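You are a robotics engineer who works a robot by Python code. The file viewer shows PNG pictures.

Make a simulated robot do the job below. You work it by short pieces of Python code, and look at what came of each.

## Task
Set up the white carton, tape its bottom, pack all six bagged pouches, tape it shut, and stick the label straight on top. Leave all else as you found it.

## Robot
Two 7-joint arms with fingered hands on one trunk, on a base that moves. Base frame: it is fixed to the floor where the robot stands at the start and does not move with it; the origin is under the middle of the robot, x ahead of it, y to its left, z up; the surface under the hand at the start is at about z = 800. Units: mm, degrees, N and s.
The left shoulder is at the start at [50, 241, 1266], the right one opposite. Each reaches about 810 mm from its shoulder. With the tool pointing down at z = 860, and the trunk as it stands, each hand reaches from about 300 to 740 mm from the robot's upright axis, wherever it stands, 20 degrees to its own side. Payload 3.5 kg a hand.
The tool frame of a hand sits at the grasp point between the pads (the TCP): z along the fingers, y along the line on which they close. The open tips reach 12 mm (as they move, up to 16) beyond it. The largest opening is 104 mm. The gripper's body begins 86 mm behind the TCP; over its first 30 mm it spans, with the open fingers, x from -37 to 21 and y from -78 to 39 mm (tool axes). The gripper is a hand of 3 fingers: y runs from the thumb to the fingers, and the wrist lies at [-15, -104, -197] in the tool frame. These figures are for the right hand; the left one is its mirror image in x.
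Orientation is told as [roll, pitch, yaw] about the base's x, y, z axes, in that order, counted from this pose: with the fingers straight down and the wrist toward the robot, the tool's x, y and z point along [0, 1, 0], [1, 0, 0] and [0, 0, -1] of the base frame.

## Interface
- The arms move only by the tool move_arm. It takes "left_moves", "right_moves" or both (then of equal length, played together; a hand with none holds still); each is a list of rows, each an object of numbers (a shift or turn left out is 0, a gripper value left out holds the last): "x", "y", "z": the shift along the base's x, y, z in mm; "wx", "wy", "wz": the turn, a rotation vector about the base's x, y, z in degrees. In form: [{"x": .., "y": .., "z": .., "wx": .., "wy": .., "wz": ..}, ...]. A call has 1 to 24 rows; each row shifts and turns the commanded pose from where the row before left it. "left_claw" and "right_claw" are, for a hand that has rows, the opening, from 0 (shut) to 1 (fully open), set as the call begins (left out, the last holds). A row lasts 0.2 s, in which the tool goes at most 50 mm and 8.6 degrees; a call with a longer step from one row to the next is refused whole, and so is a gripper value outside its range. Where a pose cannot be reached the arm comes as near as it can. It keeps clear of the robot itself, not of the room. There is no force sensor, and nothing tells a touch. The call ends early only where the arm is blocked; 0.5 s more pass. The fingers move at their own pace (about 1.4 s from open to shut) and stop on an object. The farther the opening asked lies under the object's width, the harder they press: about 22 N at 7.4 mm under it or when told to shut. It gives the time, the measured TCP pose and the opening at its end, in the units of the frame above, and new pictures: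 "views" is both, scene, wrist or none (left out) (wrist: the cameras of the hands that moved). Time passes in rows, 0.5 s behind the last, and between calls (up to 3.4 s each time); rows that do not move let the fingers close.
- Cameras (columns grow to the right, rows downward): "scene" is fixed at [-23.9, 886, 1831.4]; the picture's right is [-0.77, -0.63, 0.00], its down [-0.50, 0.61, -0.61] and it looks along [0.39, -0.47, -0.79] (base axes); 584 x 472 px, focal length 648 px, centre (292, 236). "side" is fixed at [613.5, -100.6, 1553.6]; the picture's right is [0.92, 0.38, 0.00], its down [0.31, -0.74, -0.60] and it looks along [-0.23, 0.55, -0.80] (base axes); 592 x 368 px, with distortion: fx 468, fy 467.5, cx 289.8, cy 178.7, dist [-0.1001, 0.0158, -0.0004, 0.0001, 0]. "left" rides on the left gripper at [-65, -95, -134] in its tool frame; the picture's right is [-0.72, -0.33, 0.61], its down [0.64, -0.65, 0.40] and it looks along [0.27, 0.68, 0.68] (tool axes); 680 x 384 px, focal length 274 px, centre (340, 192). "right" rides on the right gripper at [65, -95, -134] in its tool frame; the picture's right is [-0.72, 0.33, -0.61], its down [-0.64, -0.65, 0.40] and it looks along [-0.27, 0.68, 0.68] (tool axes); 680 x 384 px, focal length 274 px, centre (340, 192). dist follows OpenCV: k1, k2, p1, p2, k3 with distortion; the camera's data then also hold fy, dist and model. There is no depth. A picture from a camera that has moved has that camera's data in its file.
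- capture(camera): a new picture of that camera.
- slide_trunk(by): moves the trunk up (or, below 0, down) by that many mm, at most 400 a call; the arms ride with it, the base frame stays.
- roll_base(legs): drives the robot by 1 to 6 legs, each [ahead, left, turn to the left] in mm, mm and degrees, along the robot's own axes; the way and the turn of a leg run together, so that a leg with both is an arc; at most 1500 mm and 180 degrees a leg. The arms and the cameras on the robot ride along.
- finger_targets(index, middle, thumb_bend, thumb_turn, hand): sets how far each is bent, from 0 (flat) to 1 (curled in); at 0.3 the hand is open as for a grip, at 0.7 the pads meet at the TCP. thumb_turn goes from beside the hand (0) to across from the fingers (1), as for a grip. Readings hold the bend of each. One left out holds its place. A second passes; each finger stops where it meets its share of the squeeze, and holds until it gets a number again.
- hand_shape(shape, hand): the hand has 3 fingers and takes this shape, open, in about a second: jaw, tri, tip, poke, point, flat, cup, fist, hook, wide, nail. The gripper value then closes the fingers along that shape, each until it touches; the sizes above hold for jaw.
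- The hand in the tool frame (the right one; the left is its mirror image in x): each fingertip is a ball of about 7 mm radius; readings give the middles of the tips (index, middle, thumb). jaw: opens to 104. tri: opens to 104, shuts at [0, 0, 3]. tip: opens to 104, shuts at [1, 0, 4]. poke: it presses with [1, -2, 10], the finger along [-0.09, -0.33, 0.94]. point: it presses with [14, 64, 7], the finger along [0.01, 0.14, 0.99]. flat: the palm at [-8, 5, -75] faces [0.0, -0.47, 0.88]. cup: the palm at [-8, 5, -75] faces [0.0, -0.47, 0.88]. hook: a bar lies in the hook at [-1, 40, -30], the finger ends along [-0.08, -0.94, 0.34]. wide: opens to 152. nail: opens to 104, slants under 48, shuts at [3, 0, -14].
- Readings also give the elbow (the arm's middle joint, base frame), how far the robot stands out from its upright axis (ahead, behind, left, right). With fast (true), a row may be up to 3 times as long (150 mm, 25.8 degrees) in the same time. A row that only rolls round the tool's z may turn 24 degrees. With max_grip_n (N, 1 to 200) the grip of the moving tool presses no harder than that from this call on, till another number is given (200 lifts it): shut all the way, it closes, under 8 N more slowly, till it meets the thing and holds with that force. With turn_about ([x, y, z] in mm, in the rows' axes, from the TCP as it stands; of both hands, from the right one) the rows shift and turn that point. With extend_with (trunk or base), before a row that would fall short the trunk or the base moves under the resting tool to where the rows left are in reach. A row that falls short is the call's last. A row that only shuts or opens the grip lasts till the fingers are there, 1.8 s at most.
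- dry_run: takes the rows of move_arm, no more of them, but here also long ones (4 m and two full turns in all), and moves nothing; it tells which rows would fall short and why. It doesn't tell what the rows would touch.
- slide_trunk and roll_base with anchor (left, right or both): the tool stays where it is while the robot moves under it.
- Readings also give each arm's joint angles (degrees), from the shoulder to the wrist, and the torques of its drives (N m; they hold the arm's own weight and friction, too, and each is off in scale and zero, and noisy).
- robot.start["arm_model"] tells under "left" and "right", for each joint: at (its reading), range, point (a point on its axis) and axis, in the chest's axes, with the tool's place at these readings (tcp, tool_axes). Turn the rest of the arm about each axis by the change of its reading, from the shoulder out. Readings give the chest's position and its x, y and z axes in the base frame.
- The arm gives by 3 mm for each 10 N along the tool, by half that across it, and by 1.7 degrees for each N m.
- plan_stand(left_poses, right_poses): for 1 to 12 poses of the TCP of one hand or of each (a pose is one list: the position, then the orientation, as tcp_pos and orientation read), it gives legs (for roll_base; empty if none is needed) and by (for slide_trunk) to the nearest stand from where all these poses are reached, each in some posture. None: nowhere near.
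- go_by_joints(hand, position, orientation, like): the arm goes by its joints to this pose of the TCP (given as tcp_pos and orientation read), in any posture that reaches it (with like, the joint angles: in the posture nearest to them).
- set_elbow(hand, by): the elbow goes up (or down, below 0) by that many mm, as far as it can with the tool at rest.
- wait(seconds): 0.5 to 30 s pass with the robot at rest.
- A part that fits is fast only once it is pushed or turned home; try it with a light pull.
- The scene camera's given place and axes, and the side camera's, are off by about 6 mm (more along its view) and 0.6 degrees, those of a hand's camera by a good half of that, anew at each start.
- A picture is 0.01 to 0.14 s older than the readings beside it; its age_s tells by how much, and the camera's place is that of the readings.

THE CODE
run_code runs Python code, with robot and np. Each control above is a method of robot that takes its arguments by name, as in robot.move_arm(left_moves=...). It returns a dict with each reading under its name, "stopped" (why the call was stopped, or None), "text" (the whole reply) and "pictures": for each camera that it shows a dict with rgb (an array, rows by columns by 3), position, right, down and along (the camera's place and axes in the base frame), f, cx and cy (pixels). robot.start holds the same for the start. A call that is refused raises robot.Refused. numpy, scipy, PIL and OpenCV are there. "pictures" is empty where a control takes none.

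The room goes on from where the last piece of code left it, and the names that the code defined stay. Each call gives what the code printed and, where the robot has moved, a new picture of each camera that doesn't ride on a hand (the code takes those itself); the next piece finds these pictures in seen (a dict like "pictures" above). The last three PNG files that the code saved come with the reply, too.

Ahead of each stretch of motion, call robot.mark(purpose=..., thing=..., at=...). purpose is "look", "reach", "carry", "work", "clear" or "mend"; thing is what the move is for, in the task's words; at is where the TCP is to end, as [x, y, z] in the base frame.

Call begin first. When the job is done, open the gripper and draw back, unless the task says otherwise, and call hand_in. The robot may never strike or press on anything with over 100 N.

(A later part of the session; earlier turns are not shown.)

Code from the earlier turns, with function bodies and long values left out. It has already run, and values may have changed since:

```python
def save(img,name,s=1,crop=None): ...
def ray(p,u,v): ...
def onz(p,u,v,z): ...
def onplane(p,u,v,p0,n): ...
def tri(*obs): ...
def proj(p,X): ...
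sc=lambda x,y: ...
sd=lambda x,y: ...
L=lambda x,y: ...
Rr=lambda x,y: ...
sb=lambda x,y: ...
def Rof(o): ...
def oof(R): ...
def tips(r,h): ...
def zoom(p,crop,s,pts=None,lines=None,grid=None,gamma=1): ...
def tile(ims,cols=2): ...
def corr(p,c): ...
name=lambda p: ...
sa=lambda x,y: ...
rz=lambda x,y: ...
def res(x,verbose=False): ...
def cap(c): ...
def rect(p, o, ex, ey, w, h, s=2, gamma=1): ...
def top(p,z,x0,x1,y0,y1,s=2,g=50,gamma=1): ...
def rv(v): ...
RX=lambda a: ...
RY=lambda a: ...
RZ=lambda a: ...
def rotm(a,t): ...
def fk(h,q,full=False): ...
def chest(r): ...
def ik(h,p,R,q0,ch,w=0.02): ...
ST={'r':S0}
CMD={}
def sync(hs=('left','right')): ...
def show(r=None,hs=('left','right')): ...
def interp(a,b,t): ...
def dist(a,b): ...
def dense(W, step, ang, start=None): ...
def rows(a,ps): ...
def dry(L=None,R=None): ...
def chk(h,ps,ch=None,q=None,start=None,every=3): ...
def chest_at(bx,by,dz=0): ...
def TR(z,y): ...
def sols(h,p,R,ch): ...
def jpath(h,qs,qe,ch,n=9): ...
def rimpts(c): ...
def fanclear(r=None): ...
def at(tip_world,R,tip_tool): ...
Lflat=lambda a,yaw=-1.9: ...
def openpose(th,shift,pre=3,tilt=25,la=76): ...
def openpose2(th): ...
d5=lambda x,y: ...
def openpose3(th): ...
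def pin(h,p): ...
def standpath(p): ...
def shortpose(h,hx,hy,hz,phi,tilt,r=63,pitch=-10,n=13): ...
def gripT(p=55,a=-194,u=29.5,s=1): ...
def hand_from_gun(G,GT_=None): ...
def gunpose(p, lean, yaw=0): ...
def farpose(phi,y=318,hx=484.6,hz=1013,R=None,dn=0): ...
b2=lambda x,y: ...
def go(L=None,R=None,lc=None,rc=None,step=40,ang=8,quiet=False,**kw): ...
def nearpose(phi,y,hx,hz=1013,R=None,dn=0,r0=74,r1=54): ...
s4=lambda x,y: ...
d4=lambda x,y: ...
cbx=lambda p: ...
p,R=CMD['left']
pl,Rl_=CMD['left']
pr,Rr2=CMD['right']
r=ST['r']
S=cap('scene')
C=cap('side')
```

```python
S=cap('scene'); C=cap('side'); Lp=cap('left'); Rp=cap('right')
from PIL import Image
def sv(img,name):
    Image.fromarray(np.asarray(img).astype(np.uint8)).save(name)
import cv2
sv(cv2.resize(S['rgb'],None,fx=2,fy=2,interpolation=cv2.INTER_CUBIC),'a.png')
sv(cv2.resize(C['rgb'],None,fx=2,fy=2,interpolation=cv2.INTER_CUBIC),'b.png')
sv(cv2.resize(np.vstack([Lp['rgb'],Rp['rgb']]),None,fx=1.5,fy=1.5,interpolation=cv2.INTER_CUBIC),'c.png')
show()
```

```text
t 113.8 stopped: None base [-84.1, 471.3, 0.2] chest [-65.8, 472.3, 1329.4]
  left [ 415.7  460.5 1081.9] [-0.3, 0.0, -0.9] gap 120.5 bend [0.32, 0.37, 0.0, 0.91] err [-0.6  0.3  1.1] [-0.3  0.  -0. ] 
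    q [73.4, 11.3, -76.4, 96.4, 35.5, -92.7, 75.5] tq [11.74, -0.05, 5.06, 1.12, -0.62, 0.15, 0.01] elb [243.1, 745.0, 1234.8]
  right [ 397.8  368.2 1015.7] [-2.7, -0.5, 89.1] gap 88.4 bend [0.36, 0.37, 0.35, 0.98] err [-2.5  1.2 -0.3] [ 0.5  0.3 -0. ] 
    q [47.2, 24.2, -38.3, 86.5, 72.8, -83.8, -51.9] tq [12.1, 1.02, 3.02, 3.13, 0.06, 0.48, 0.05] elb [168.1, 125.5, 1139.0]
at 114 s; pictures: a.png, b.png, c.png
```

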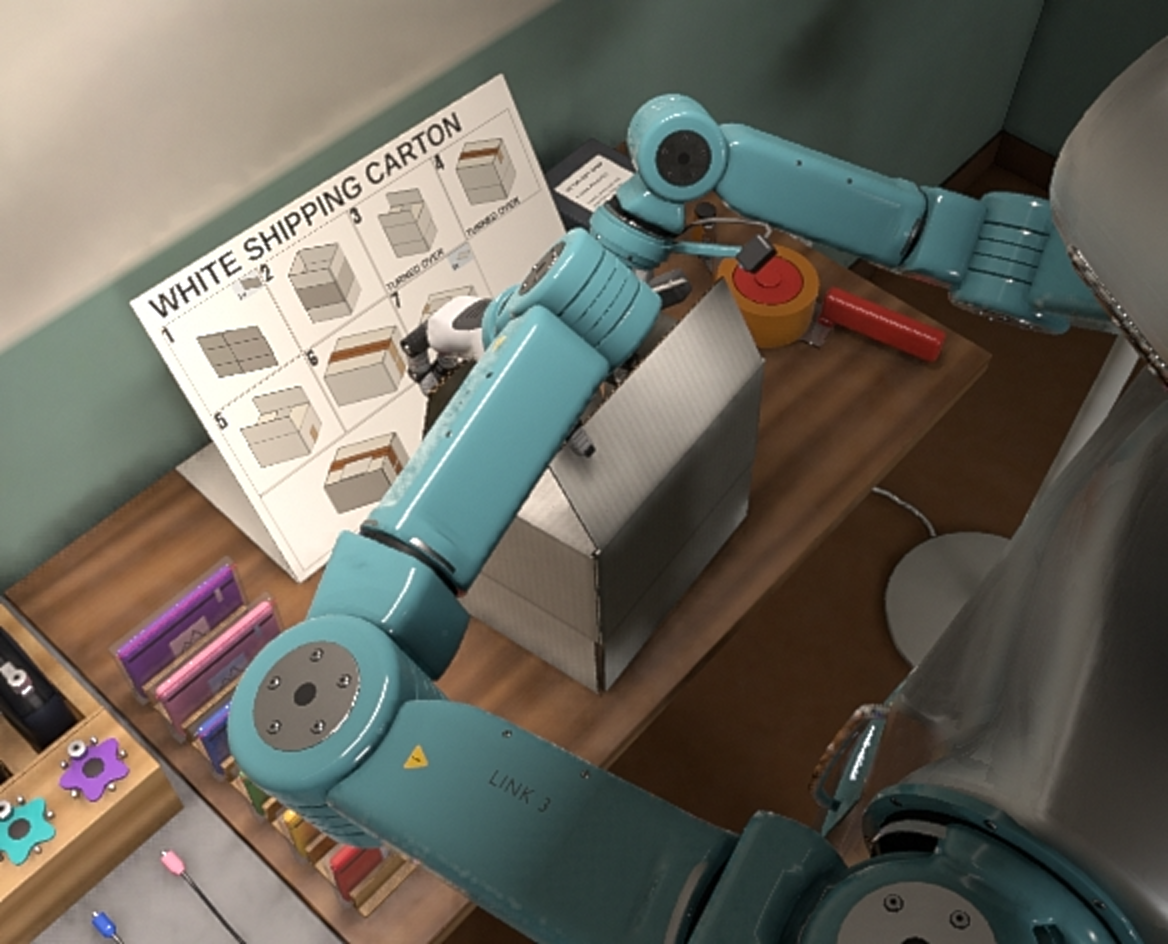

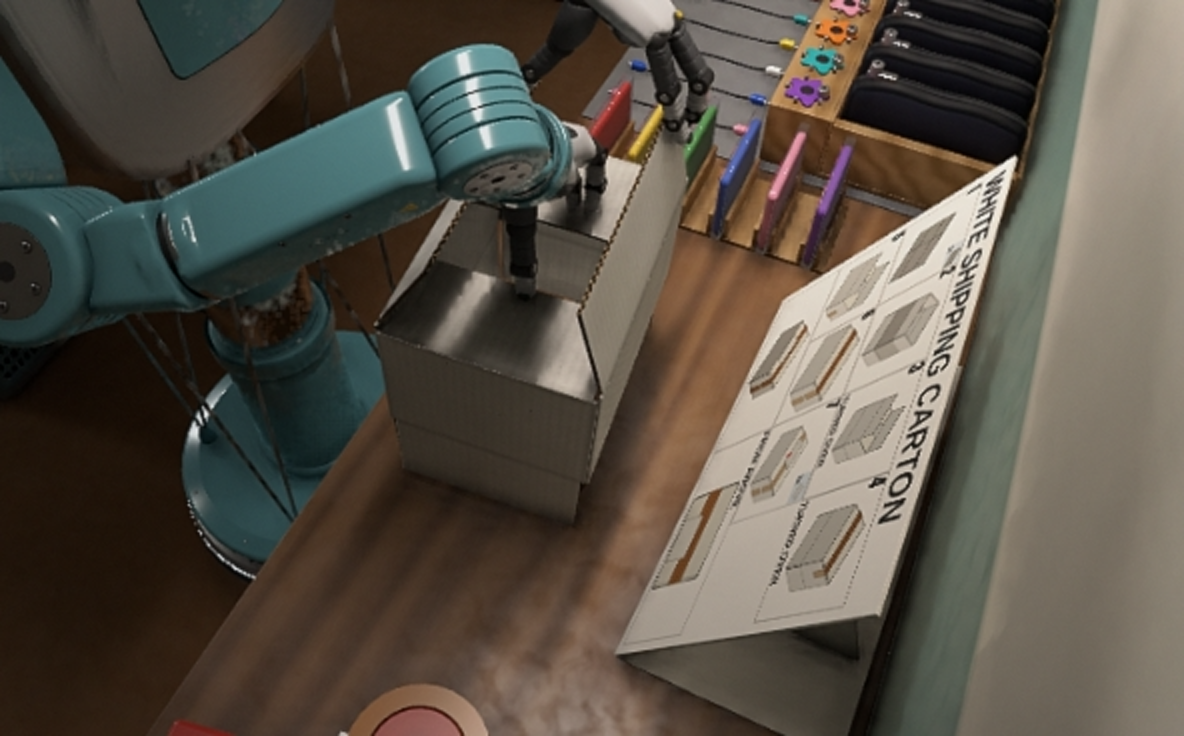

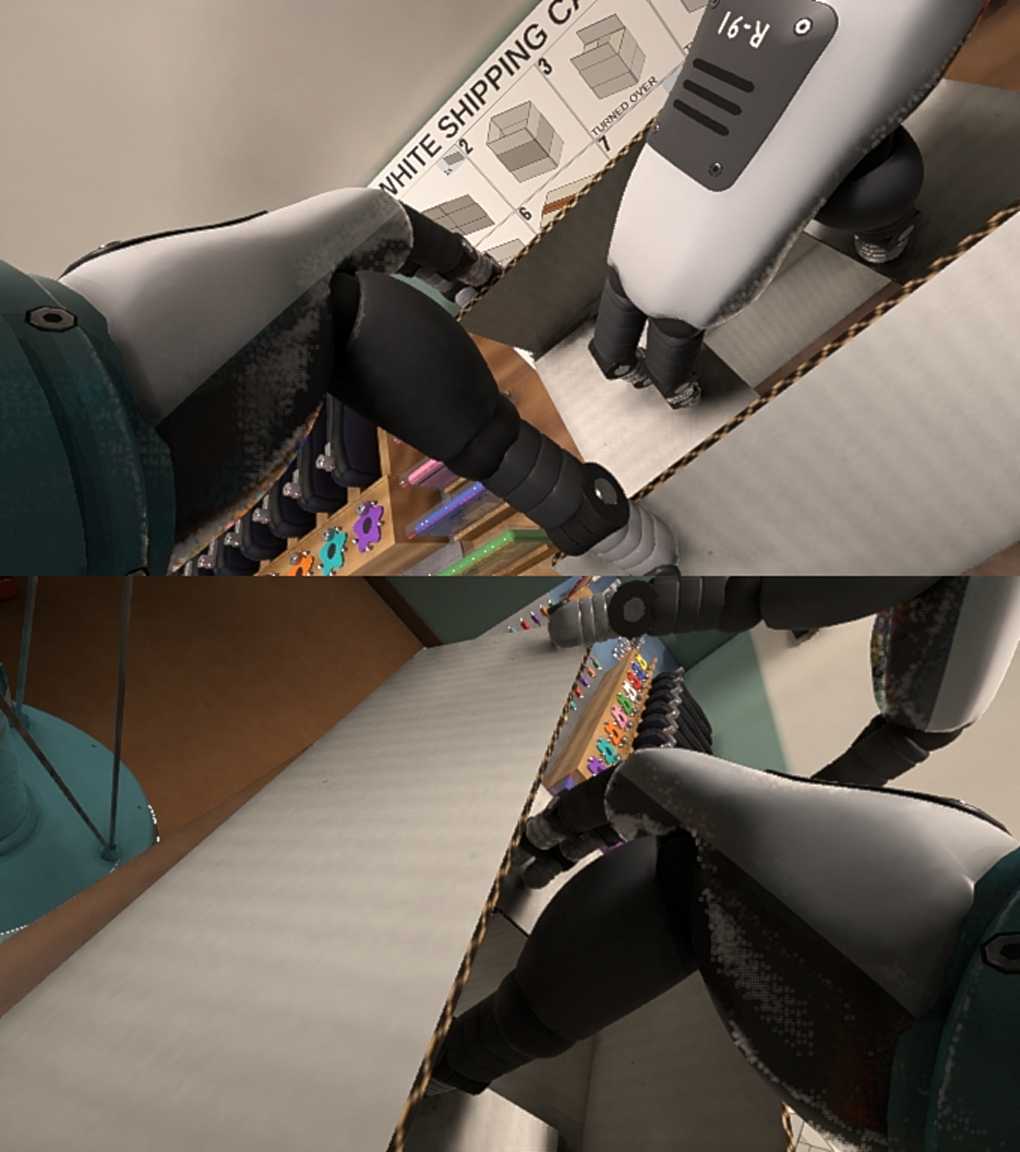

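```python
im1=zoom(S,(220,130,400,360),4,grid=10)
im2=zoom(C,(170,50,360,275),4,grid=10)
save(im1,'a.png'); save(im2,'b.png')
print(ST['r'].keys())
print(tips(ST['r'],'left'),tips(ST['r'],'right'))
print(CMD)
```

```text
dict_keys(['stopped', 'text', 'clock', 'left_tcp_pos', 'left_orientation', 'left_finger_gap', 'left_shape', 'left_bend', 'left_fingertips', 'left_joint angles', 'left_joint torques', 'left_elbow', 'right_tcp_pos', 'right_orientation', 'right_finger_gap', 'right_shape', 'right_bend', 'right_fingertips', 'right_joint angles', 'right_joint torques', 'right_elbow', "left joints allow a turn about the tool's z of", "right joints allow a turn about the tool's z of", 'trunk travel left (down, up)', 'robot x, y, heading', 'stands out', 'chest position', 'chest axes', 'pictures'])
[[ 471.5  453.9 1077.7]
 [ 465.3  469.2 1077.6]
 [ 337.3  445.3 1089.2]] [[ 392.9  419.2 1011.9]
 [ 409.7  418.6 1012.5]
 [ 397.   316.3 1012.1]]
{'left': (array([ 416.3,  460.2, 1080.8]), array([[ 0.,  1., -0.],
       [ 1., -0., -0.],
       [ 0.,  0., -1.]])), 'right': (array([ 400.3,  367. , 1016. ]), array([[-1. ,  0. ,  0.1],
       [ 0. ,  1. , -0. ],
       [-0.1, -0. , -1. ]]))}
at 114 s; pictures: a.png, b.png
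```

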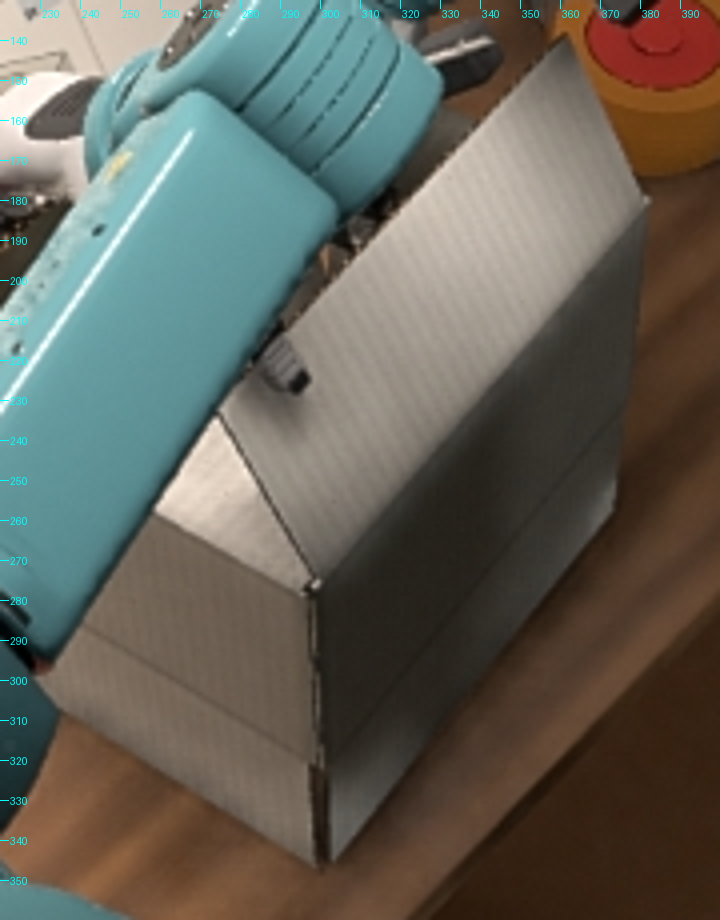

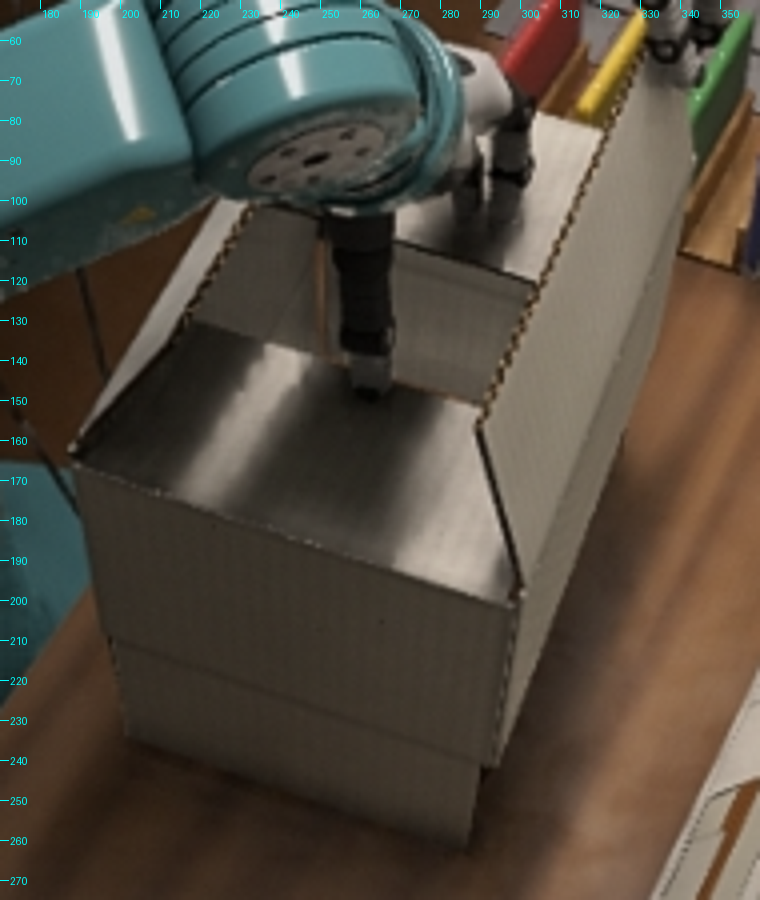

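```python
np.set_printoptions(precision=1,suppress=True)
print('nr hinge',tri((S,381,180.5),(C,188.5,163)))
print('near top r',tri((S,361.5,139),(C,213,134.5)))
print('nr lower',tri((S,376,232),(C,197.5,211)))
for n,p,uv,z in [('nl',S,(298.5,276),1013),('nr',S,(381,180.5),1013),('nr',C,(188.5,163),1013),('fr',C,(299.5,198.5),1013),('fl',C,(343,90),1013),
  ('nl low',S,(301,319),885),('nr low',S,(376,232),885),('nr low',C,(197.5,211),885),('fr low',C,(294.5,241),885),
  ('nl bot',S,(303,345.5),800),('nr bot',S,(373.5,257),800),('short l near bot',S,(299,346),800),('short l far bot',S,(235,308),800),('short r near bot',C,(201.5,234),800),('short r far bot',C,(287,263),800),
  ('near top l',S,(274.5,233),1080),('near top r',S,(361.5,139),1080),('far top r',C,(290,156),1095)]:
    print(n,onz(p,*uv,z))
```

```text
nr hinge (array([ 313.3,  235.9, 1019.6]), array([0.6, 0.6]))
near top r (array([ 358.7,  243.6, 1092.8]), array([1.1, 1.1]))
nr lower (array([304.5, 235.5, 884.2]), array([0.7, 0.7]))
nl [ 302.   467.1 1013. ]
nr [ 316.6  230.9 1013. ]
nr [ 309.1  239.7 1013. ]
fr [ 485.   243.1 1013. ]
fl [ 472.   476.7 1013. ]
nl low [295.9 464.1 885. ]
nr low [304.8 236.5 885. ]
nr low [304.2 234.8 885. ]
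fr low [478.5 243.9 885. ]
nl bot [288.4 464.8 800. ]
nr bot [302.9 230.5 800. ]
short l near bot [293.2 470.1 800. ]
short l far bot [431.  485.6 800. ]
short r near bot [296.8 235.7 800. ]
short r far bot [466.1 241.4 800. ]
near top l [ 348.7  466.8 1080. ]
near top r [ 364.3  231.8 1080. ]
far top r [ 468.9  247.  1095. ]
at 114 s; pictures: none, as the robot has not moved
```

```python
robot.mark(purpose='work',thing='bottom long flaps of the carton',at=[414,460,1071])
pL,RL=CMD['left']; pR,RR=CMD['right']
go(L=[(pL+np.array([-2,0,-10]),RL)],R=[(pR+np.array([-6,0,0]),RR)],quiet=True)
ST['r']=robot.finger_targets(hand='left',index=0.50,middle=0.52)
show()
print(tips(ST['r'],'left'))
def look(crS=(200,100,400,360),crC=(160,0,370,275),s=3,hands=()):
    global S,C,Lp,Rp
    S=cap('scene');C=cap('side')
    save(zoom(S,crS,s,grid=10),'a.png');save(zoom(C,crC,s,grid=10),'b.png')
    if hands:
        ims=[]
        if 'left' in hands: Lp=cap('left'); ims.append(Lp['rgb'])
        if 'right' in hands: Rp=cap('right'); ims.append(Rp['rgb'])
        sv(cv2.resize(np.vstack(ims),None,fx=1.5,fy=1.5,interpolation=cv2.INTER_CUBIC),'c.png')
look(hands=('left','right'))
```

```text
t 115.8 stopped: None base [-84.1, 471.2, 0.2] chest [-65.8, 472.2, 1329.4]
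  left [ 414.1  459.5 1073.2] [-0.4, -0.3, -0.9] gap 108.1 bend [0.41, 0.44, 0.07, 0.95] err [-0.2 -0.7  2.4] [-0.4 -0.3 -0. ] 
    q [72.5, 11.5, -77.1, 96.6, 34.3, -92.1, 76.1] tq [11.76, 0.55, 4.85, 0.74, -0.56, -0.15, -0.02] elb [240.7, 746.8, 1229.8]
  right [ 393.   369.2 1015.7] [-3.1, -0.4, 89.0] gap 88.5 bend [0.36, 0.37, 0.35, 0.98] err [-1.3  2.2 -0.3] [ 0.4 -0.1 -0.1] 
    q [46.4, 24.8, -38.2, 88.2, 72.6, -83.7, -51.0] tq [11.75, 1.44, 3.24, 2.81, 0.12, 0.15, 0.02] elb [164.3, 120.6, 1140.2]
[[ 457.6  452.6 1067.8]
 [ 455.4  469.3 1069.4]
 [ 334.9  445.  1081. ]]
at 116 s; pictures: scene, side, a.png, b.png, c.png
```

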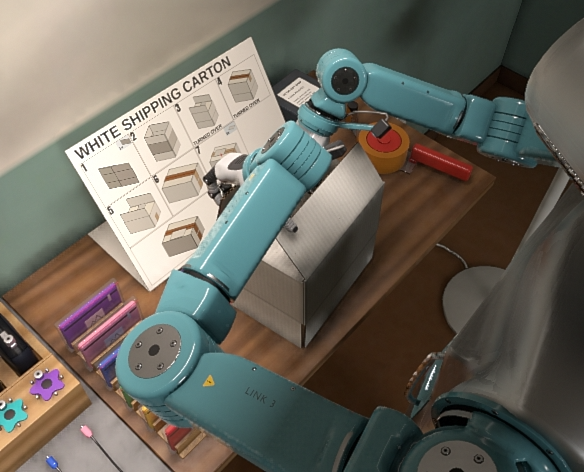

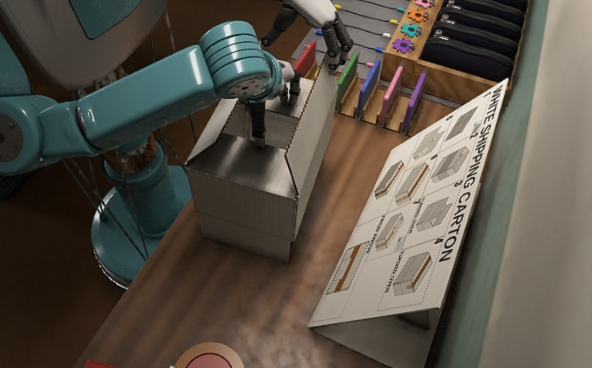

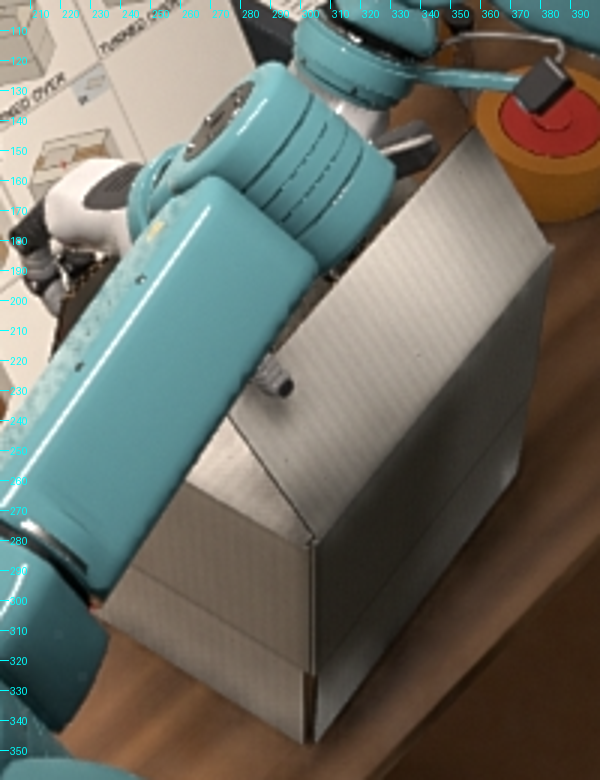

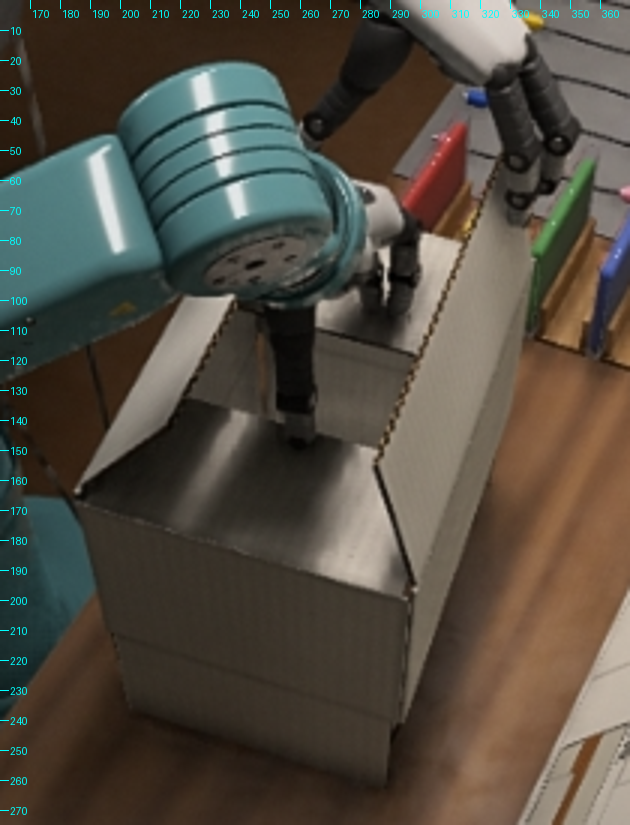

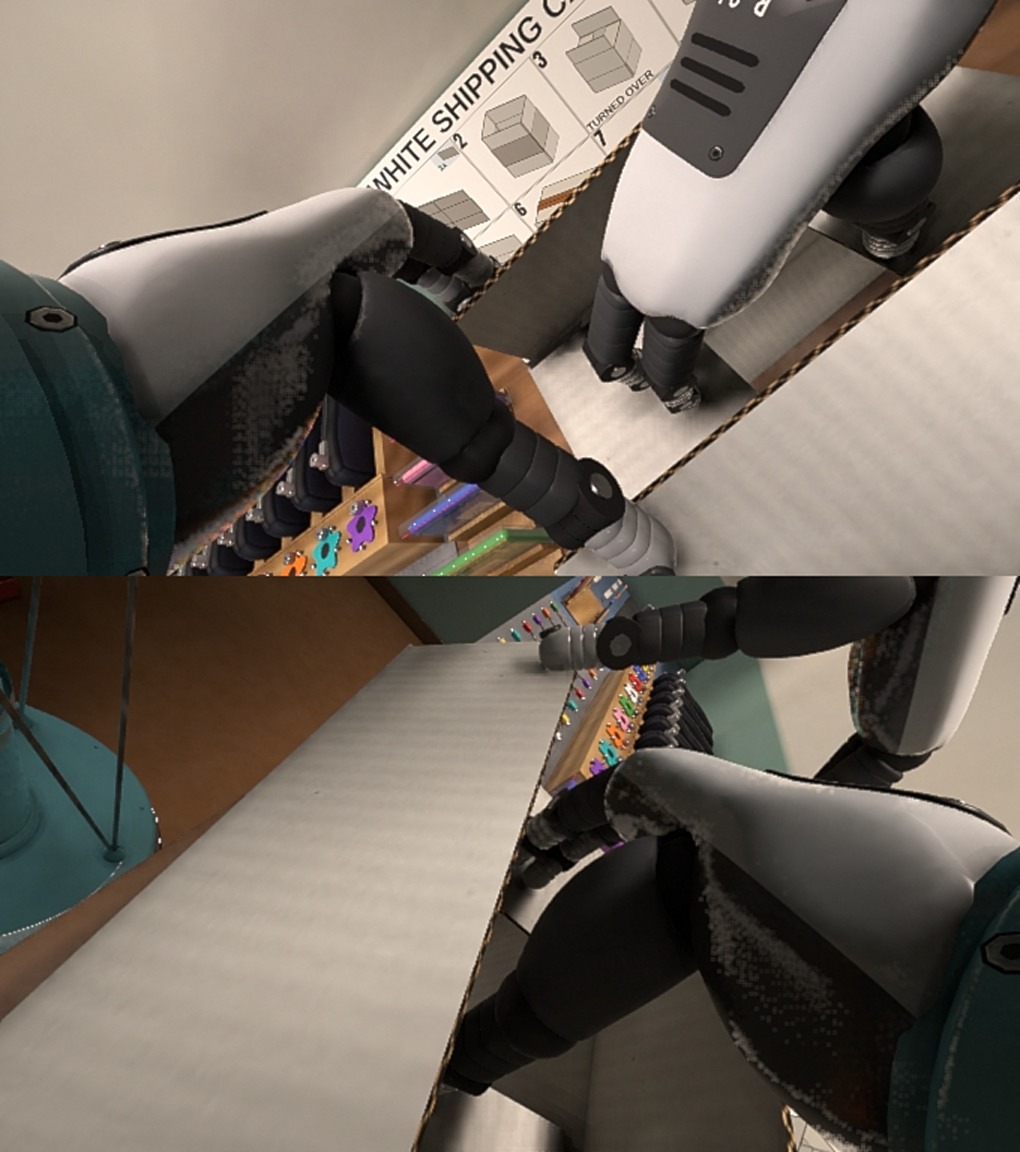

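```python
r=robot.capture(camera='side'); print([k for k in r.keys()])
print(r['text'][:1500])
print('nr hinge',tri((S,383.5,182),(C,186.5,164)))
print('near top r',tri((S,357.5,143),(C,217.5,141)))
for n,p,uv,z in [('nl',S,(304,280),1013),('fr',C,(298,196.5),1013),('far top r',C,(286,154),1095),('near top l',S,(276,238),1075),('near top l',S,(276,238),1080),('nl bot',S,(305,347),800)]:
    print(n,onz(p,*uv,z))
```

```text
['stopped', 'text', 'taken', 'pictures']
taken
nr hinge (array([ 309.7,  234.3, 1017.2]), array([0.1, 0.1]))
near top r (array([ 363.9,  244.5, 1081.1]), array([0.6, 0.6]))
nl [ 291.2  467.3 1013. ]
fr [ 481.8  245.4 1013. ]
far top r [ 462.9  248.1 1095. ]
near top l [ 343.6  469.4 1075. ]
near top l [ 341.2  472.2 1080. ]
nl bot [283.9 464.8 800. ]
at 116 s; pictures: none, as the robot has not moved
```

```python
robot.mark(purpose='work',thing='bottom long flaps of the carton',at=[414,460,1071])
ST['r']=robot.finger_targets(hand='left',index=0.62,middle=0.63)
show()
print(tips(ST['r'],'left'))
look(hands=('left','right'))
```

```text
t 116.7 stopped: None base [-84.1, 471.2, 0.2] chest [-65.6, 472.1, 1329.4]
  left [ 413.9  459.3 1073. ] [-0.2, -0.3, -1.0] gap 98.1 bend [0.47, 0.49, 0.01, 0.96] err [-0.4 -0.9  2.2] [-0.2 -0.3 -0.1] 
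    q [72.5, 11.4, -77.2, 96.6, 34.3, -92.1, 76.0] tq [12.5, 0.85, 4.92, 0.51, -0.36, -0.43, -0.12] elb [239.6, 747.1, 1230.0]
  right [ 393.   369.  1015.5] [-3.1, -0.4, 89.0] gap 88.5 bend [0.36, 0.37, 0.35, 0.98] err [-1.3  2.  -0.5] [ 0.4 -0.1 -0.1] 
    q [46.4, 24.8, -38.2, 88.2, 72.6, -83.7, -51.1] tq [12.28, 0.96, 2.95, 3.12, 0.07, 0.2, 0.07] elb [164.3, 120.6, 1140.2]
[[ 449.4  452.5 1067.7]
 [ 448.3  470.1 1068.9]
 [ 337.2  444.9 1079.6]]
at 117 s; pictures: scene, side, a.png, b.png, c.png
```

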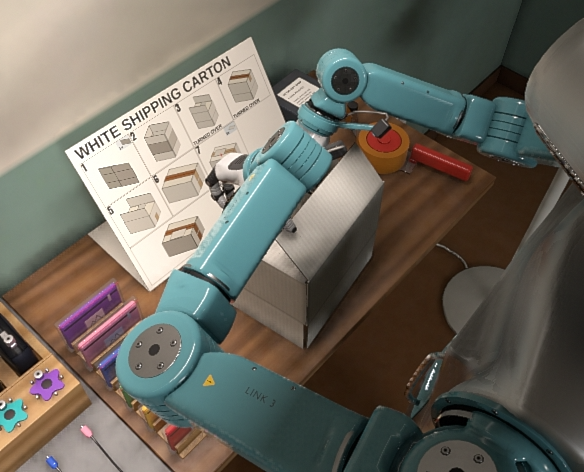

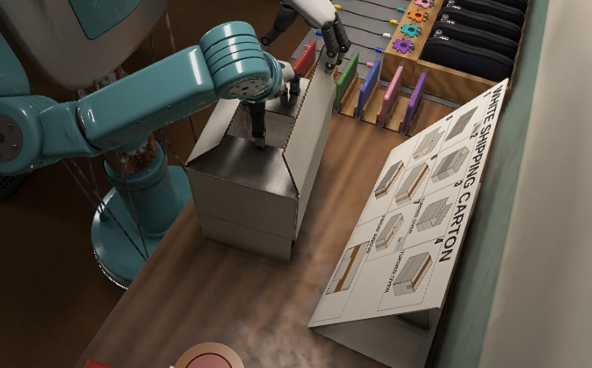

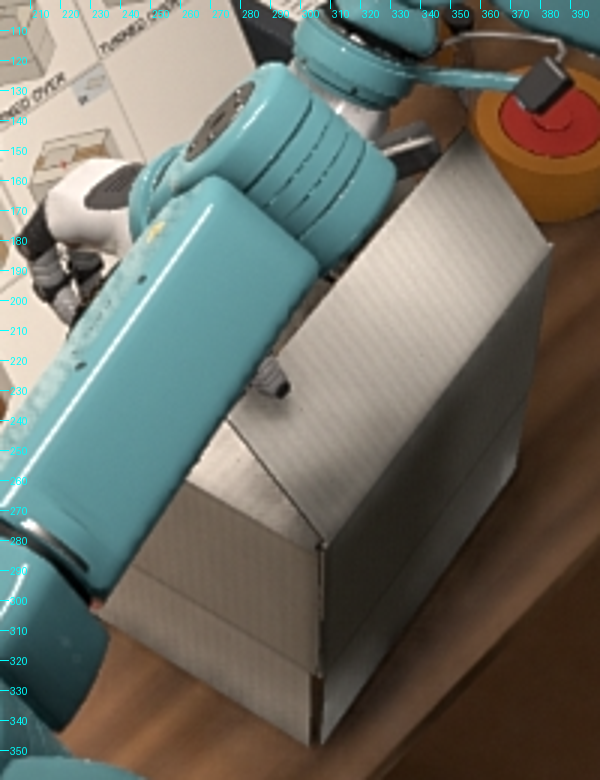

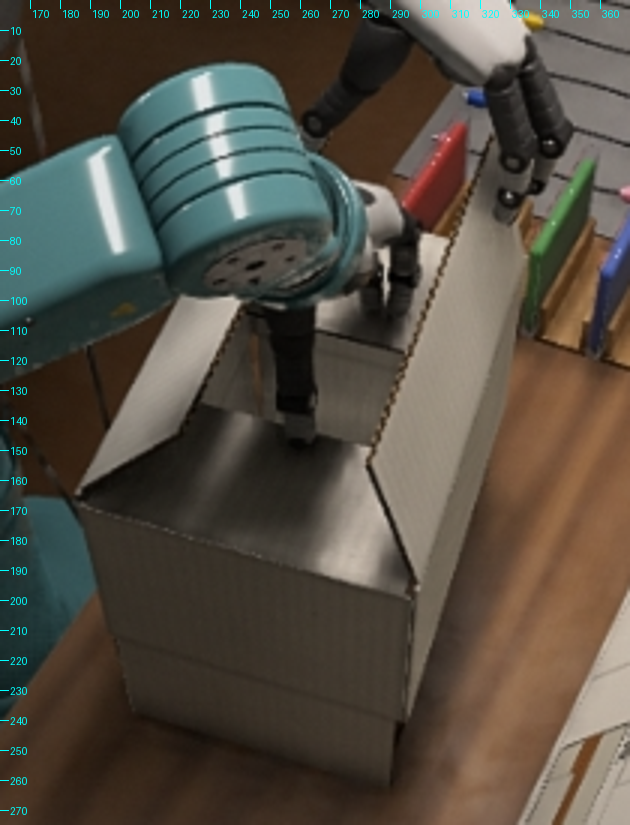

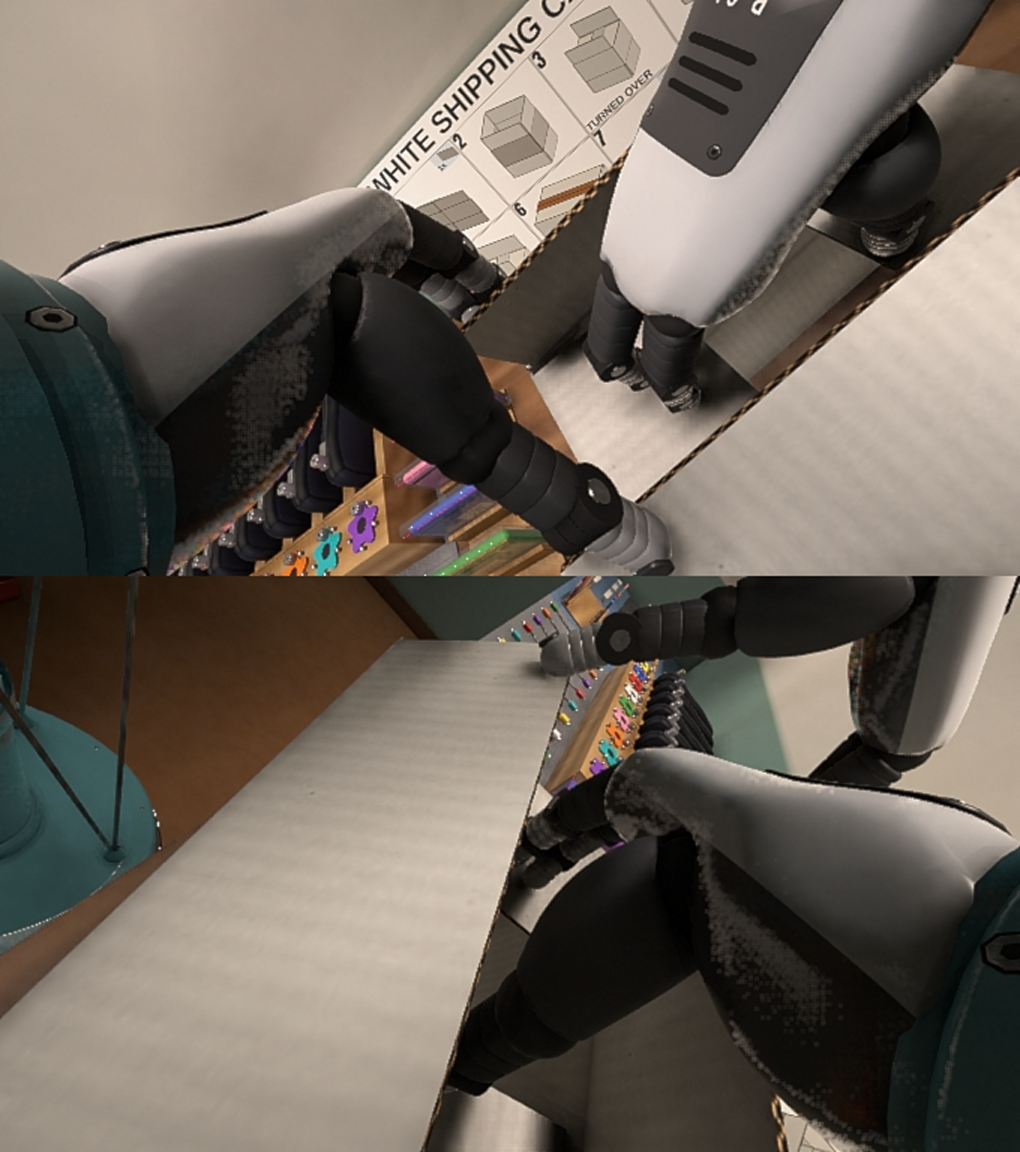

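```python
robot.mark(purpose='reach',thing='near bottom long flap of the carton',at=[338,314,1085])
pR,RR=CMD['right']
RR2=RZ(5)@RR
path=[(np.array([397,345,1062.]),RR),(np.array([390,320,1098.]),RZ(3)@RR),(np.array([352,314,1098.]),RR2),(np.array([338,314,1085.]),RR2)]
print(dry(R=path))
```

```text
every row is in reach
right fingertips at the last pose, as now bent (base frame): [[328.0, 365.0, 1080.0], [345.0, 366.0, 1080.0], [341.0, 262.0, 1080.0]]
None
at 117 s; pictures: scene, side
```

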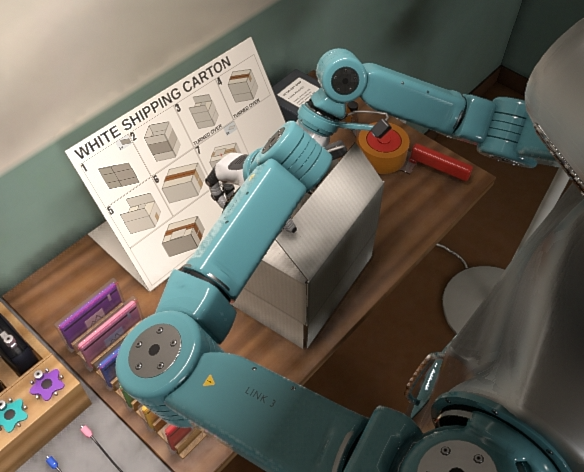

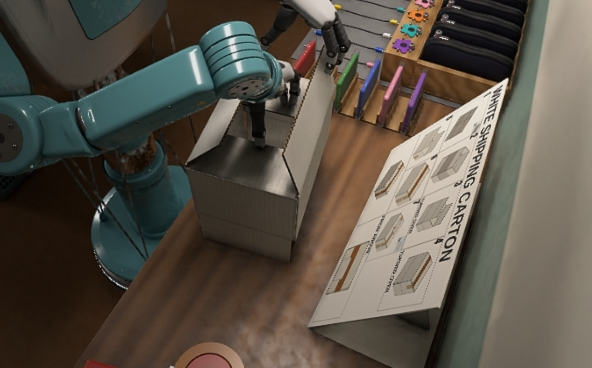

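```python
ST['r']=robot.finger_targets(hand='left',index=0.40,middle=0.42)
show(hs=('left',))
go(R=path,step=30)
show(hs=('left',))
print(tips(ST['r'],'left'),tips(ST['r'],'right'))
look(hands=('left','right'))
```

```text
t 117.9 stopped: None base [-84.1, 471.2, 0.2] chest [-65.6, 472.3, 1329.4]
  left [ 413.9  459.7 1072.4] [-0.1, 0.3, -0.8] gap 109.3 bend [0.41, 0.42, 0.05, 0.95] err [-0.4 -0.5  1.6] [-0.1  0.3  0.1] 
    q [72.5, 11.3, -77.1, 96.1, 34.6, -92.1, 75.8] tq [12.35, 0.36, 5.21, 1.32, -0.85, 0.17, -0.05] elb [239.6, 747.1, 1230.0]
t 119.9 stopped: None base [-84.1, 471.2, 0.2] chest [-65.4, 472.3, 1329.5]
  right [ 337.8  315.3 1086.7] [-3.2, -0.7, 93.9] gap 88.9 bend [0.36, 0.36, 0.35, 0.98] err [-0.2  1.3  1.7] [ 0.7 -0.2 -0.2] 
    q [44.9, 35.9, -30.7, 105.7, 83.9, -93.0, -46.5] tq [9.38, 3.05, 2.58, 2.77, 0.27, -0.18, 0.12] elb [147.4, 68.8, 1155.9]
t 119.9 stopped: None base [-84.1, 471.2, 0.2] chest [-65.4, 472.3, 1329.5]
  left [ 413.8  461.3 1071.1] [0.0, 0.0, -0.9] gap 108.3 bend [0.4, 0.42, 0.07, 0.96] err [-0.5  1.1  0.3] [ 0.  0. -0.] 
    q [72.4, 11.3, -77.2, 96.2, 34.4, -92.1, 75.8] tq [13.12, 0.54, 5.64, 1.81, -0.69, 0.15, 0.0] elb [236.0, 744.9, 1228.6]
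[[ 458.9  454.6 1066.4]
 [ 456.8  471.5 1066.4]
 [ 335.5  446.6 1079.2]] [[ 328.7  365.7 1083. ]
 [ 345.2  367.5 1084.4]
 [ 341.4  263.6 1083. ]]
at 120 s; pictures: scene, side, a.png, b.png, c.png
```

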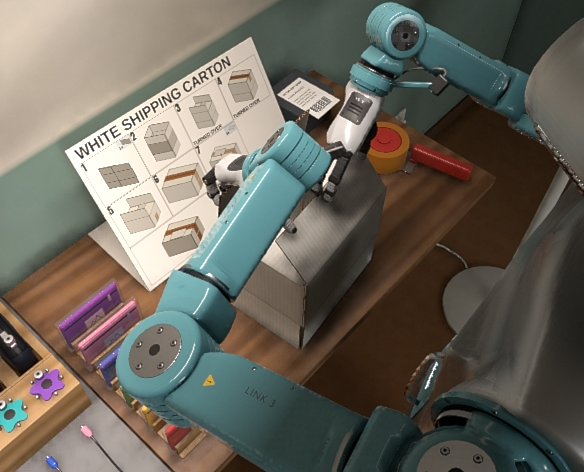

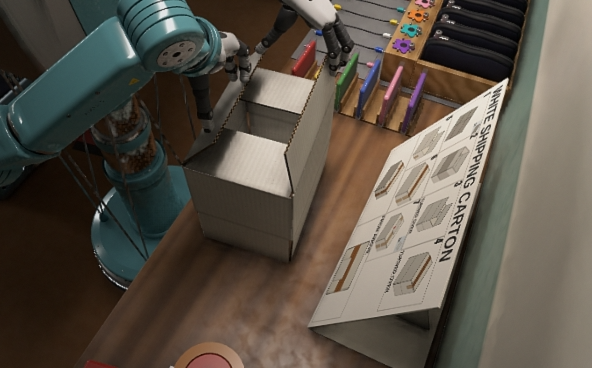

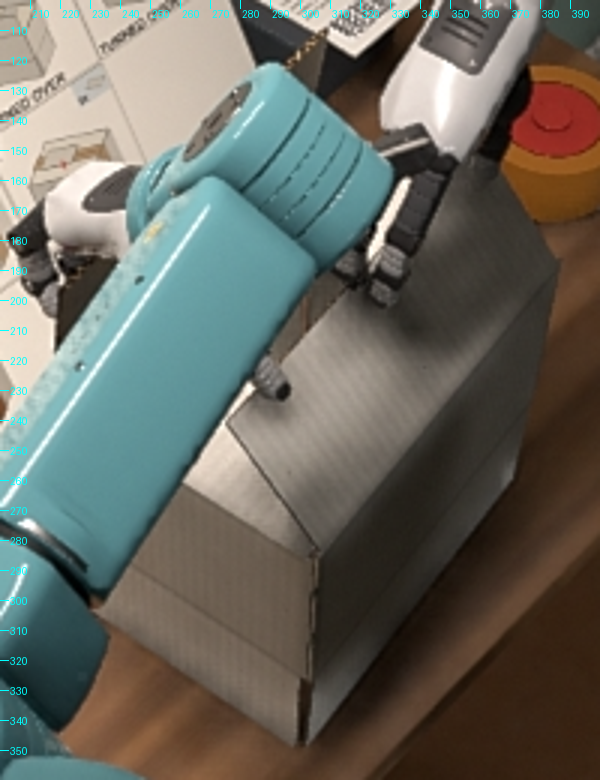

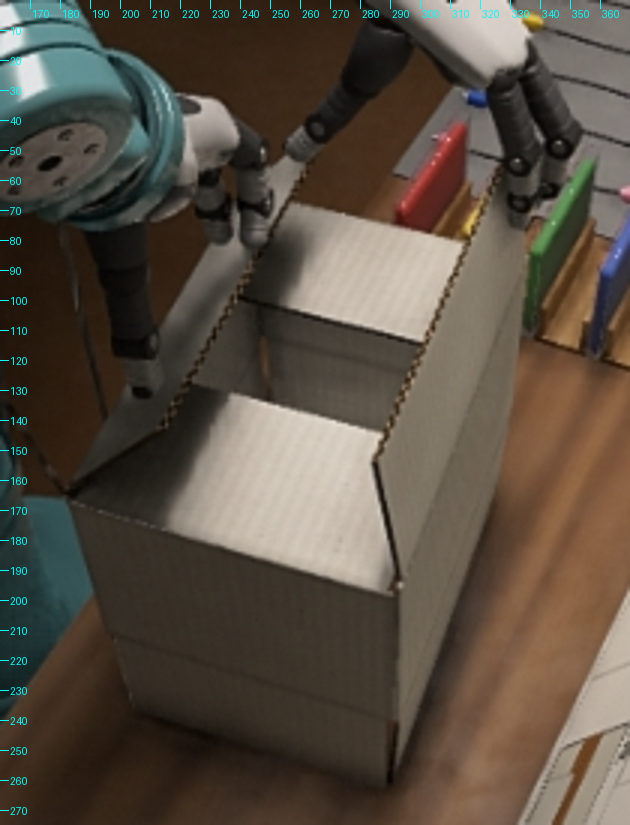

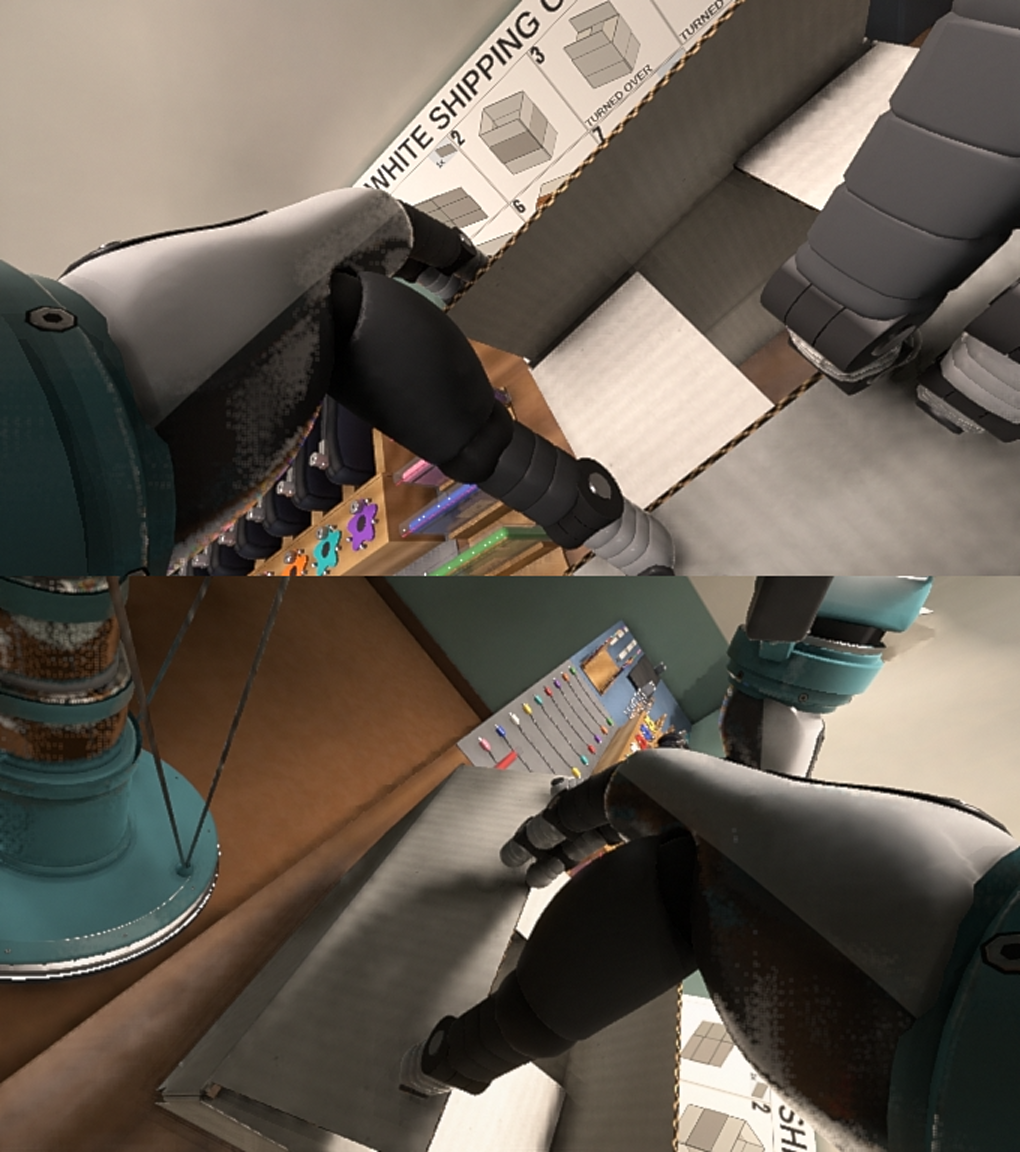

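```python
print('nr hinge',tri((S,386,186),(C,182.5,164)))
for n,p,uv,z in [('nl',S,(305.5,283),1013),('nr',S,(386,186),1013),('nr',C,(182.5,164),1013),('fr',C,(293,195),1013),('far top r',C,(285,153),1097),('near top r',C,(214,143),1073),('near top l',S,(276,241),1073),('nl bot',S,(301.5,348),800),('nr bot',S,(371,259),800),('fr bot',C,(290.5,261),800)]:
    print(n,onz(p,*uv,z))
print('far top r',tri((S,310,109),(C,285,153)))
```

```text
nr hinge (array([ 302.5,  235.1, 1013.1]), array([0.9, 0.9]))
nl [ 286.2  470.  1013. ]
nr [ 303.2  235.5 1013. ]
nr [ 301.7  234.7 1013. ]
fr [ 474.4  245.2 1013. ]
far top r [ 461.8  247.6 1097. ]
near top r [ 357.5  245.7 1073. ]
near top l [ 341.1  472.4 1073. ]
nl bot [287.3 470.2 800. ]
nr bot [303.9 237.5 800. ]
fr bot [470.3 247.4 800. ]
far top r (array([ 461.2,  246.5, 1097.7]), array([0.9, 0.9]))
at 120 s; pictures: none, as the robot has not moved
```

```python
def frame(yaw): 
    a=np.radians(yaw); return np.array([np.cos(a),np.sin(a),0]),np.array([-np.sin(a),np.cos(a),0])
ex,ey=frame(3.8); ez=np.array([0,0,1.])
NR=np.array([302.5,235,1013.])
RRn=CMD['right'][1]
tipR=RRn.T@(tips(ST['r'],'right')[1]-np.array(ST['r']['right_tcp_pos'])); print(tipR)
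H=NR+ey*131
path=[]
for th in [43,52,62,72,82,90]:
    t=np.radians(th); r_=70
    tip=H+ex*(r_*np.sin(t)-8.5*np.cos(t))+ez*(r_*np.cos(t)+8.5*np.sin(t))
    path.append((tip-RRn@tipR,RRn))
path.append((path[-1][0]+[0,0,-3],RRn))
print([p for p,_ in path])
robot.mark(purpose='work',thing='near bottom long flap of the carton',at=[float(x) for x in path[-1][0]])
go(R=path,step=20)
print(tips(ST['r'],'left'),tips(ST['r'],'right'))
look(hands=('left','right'))
```

```text
[-11.   51.5   2.8]
[array([ 327.8,  316.3, 1072.3]), array([ 336.2,  316.9, 1065.1]), array([ 344.1,  317.4, 1055.6]), array([ 350.2,  317.8, 1045. ]), array([ 354.4,  318.1, 1033.4]), array([ 356.2,  318.2, 1023.8]), array([ 356.2,  318.2, 1020.8])]
t 121.7 stopped: None base [-84.1, 471.2, 0.2] chest [-65.7, 472.6, 1329.5]
  right [ 356.4  318.1 1023.3] [-3.2, -0.6, 93.9] gap 88.5 bend [0.36, 0.36, 0.35, 0.98] err [ 0.2 -0.1  2.5] [ 0.6 -0.2 -0.2] 
    q [41.2, 33.5, -33.8, 97.3, 79.2, -87.4, -55.3] tq [8.84, 2.05, 1.3, 2.06, -0.08, -0.26, 0.07] elb [133.0, 77.1, 1140.4]
[[ 459.5  454.7 1066.5]
 [ 456.5  472.  1066.4]
 [ 336.8  446.7 1078.7]] [[ 347.3  368.5 1019.5]
 [ 363.1  369.3 1021.6]
 [ 359.9  265.1 1019.6]]
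at 122 s; pictures: scene, side, a.png, b.png, c.png
```

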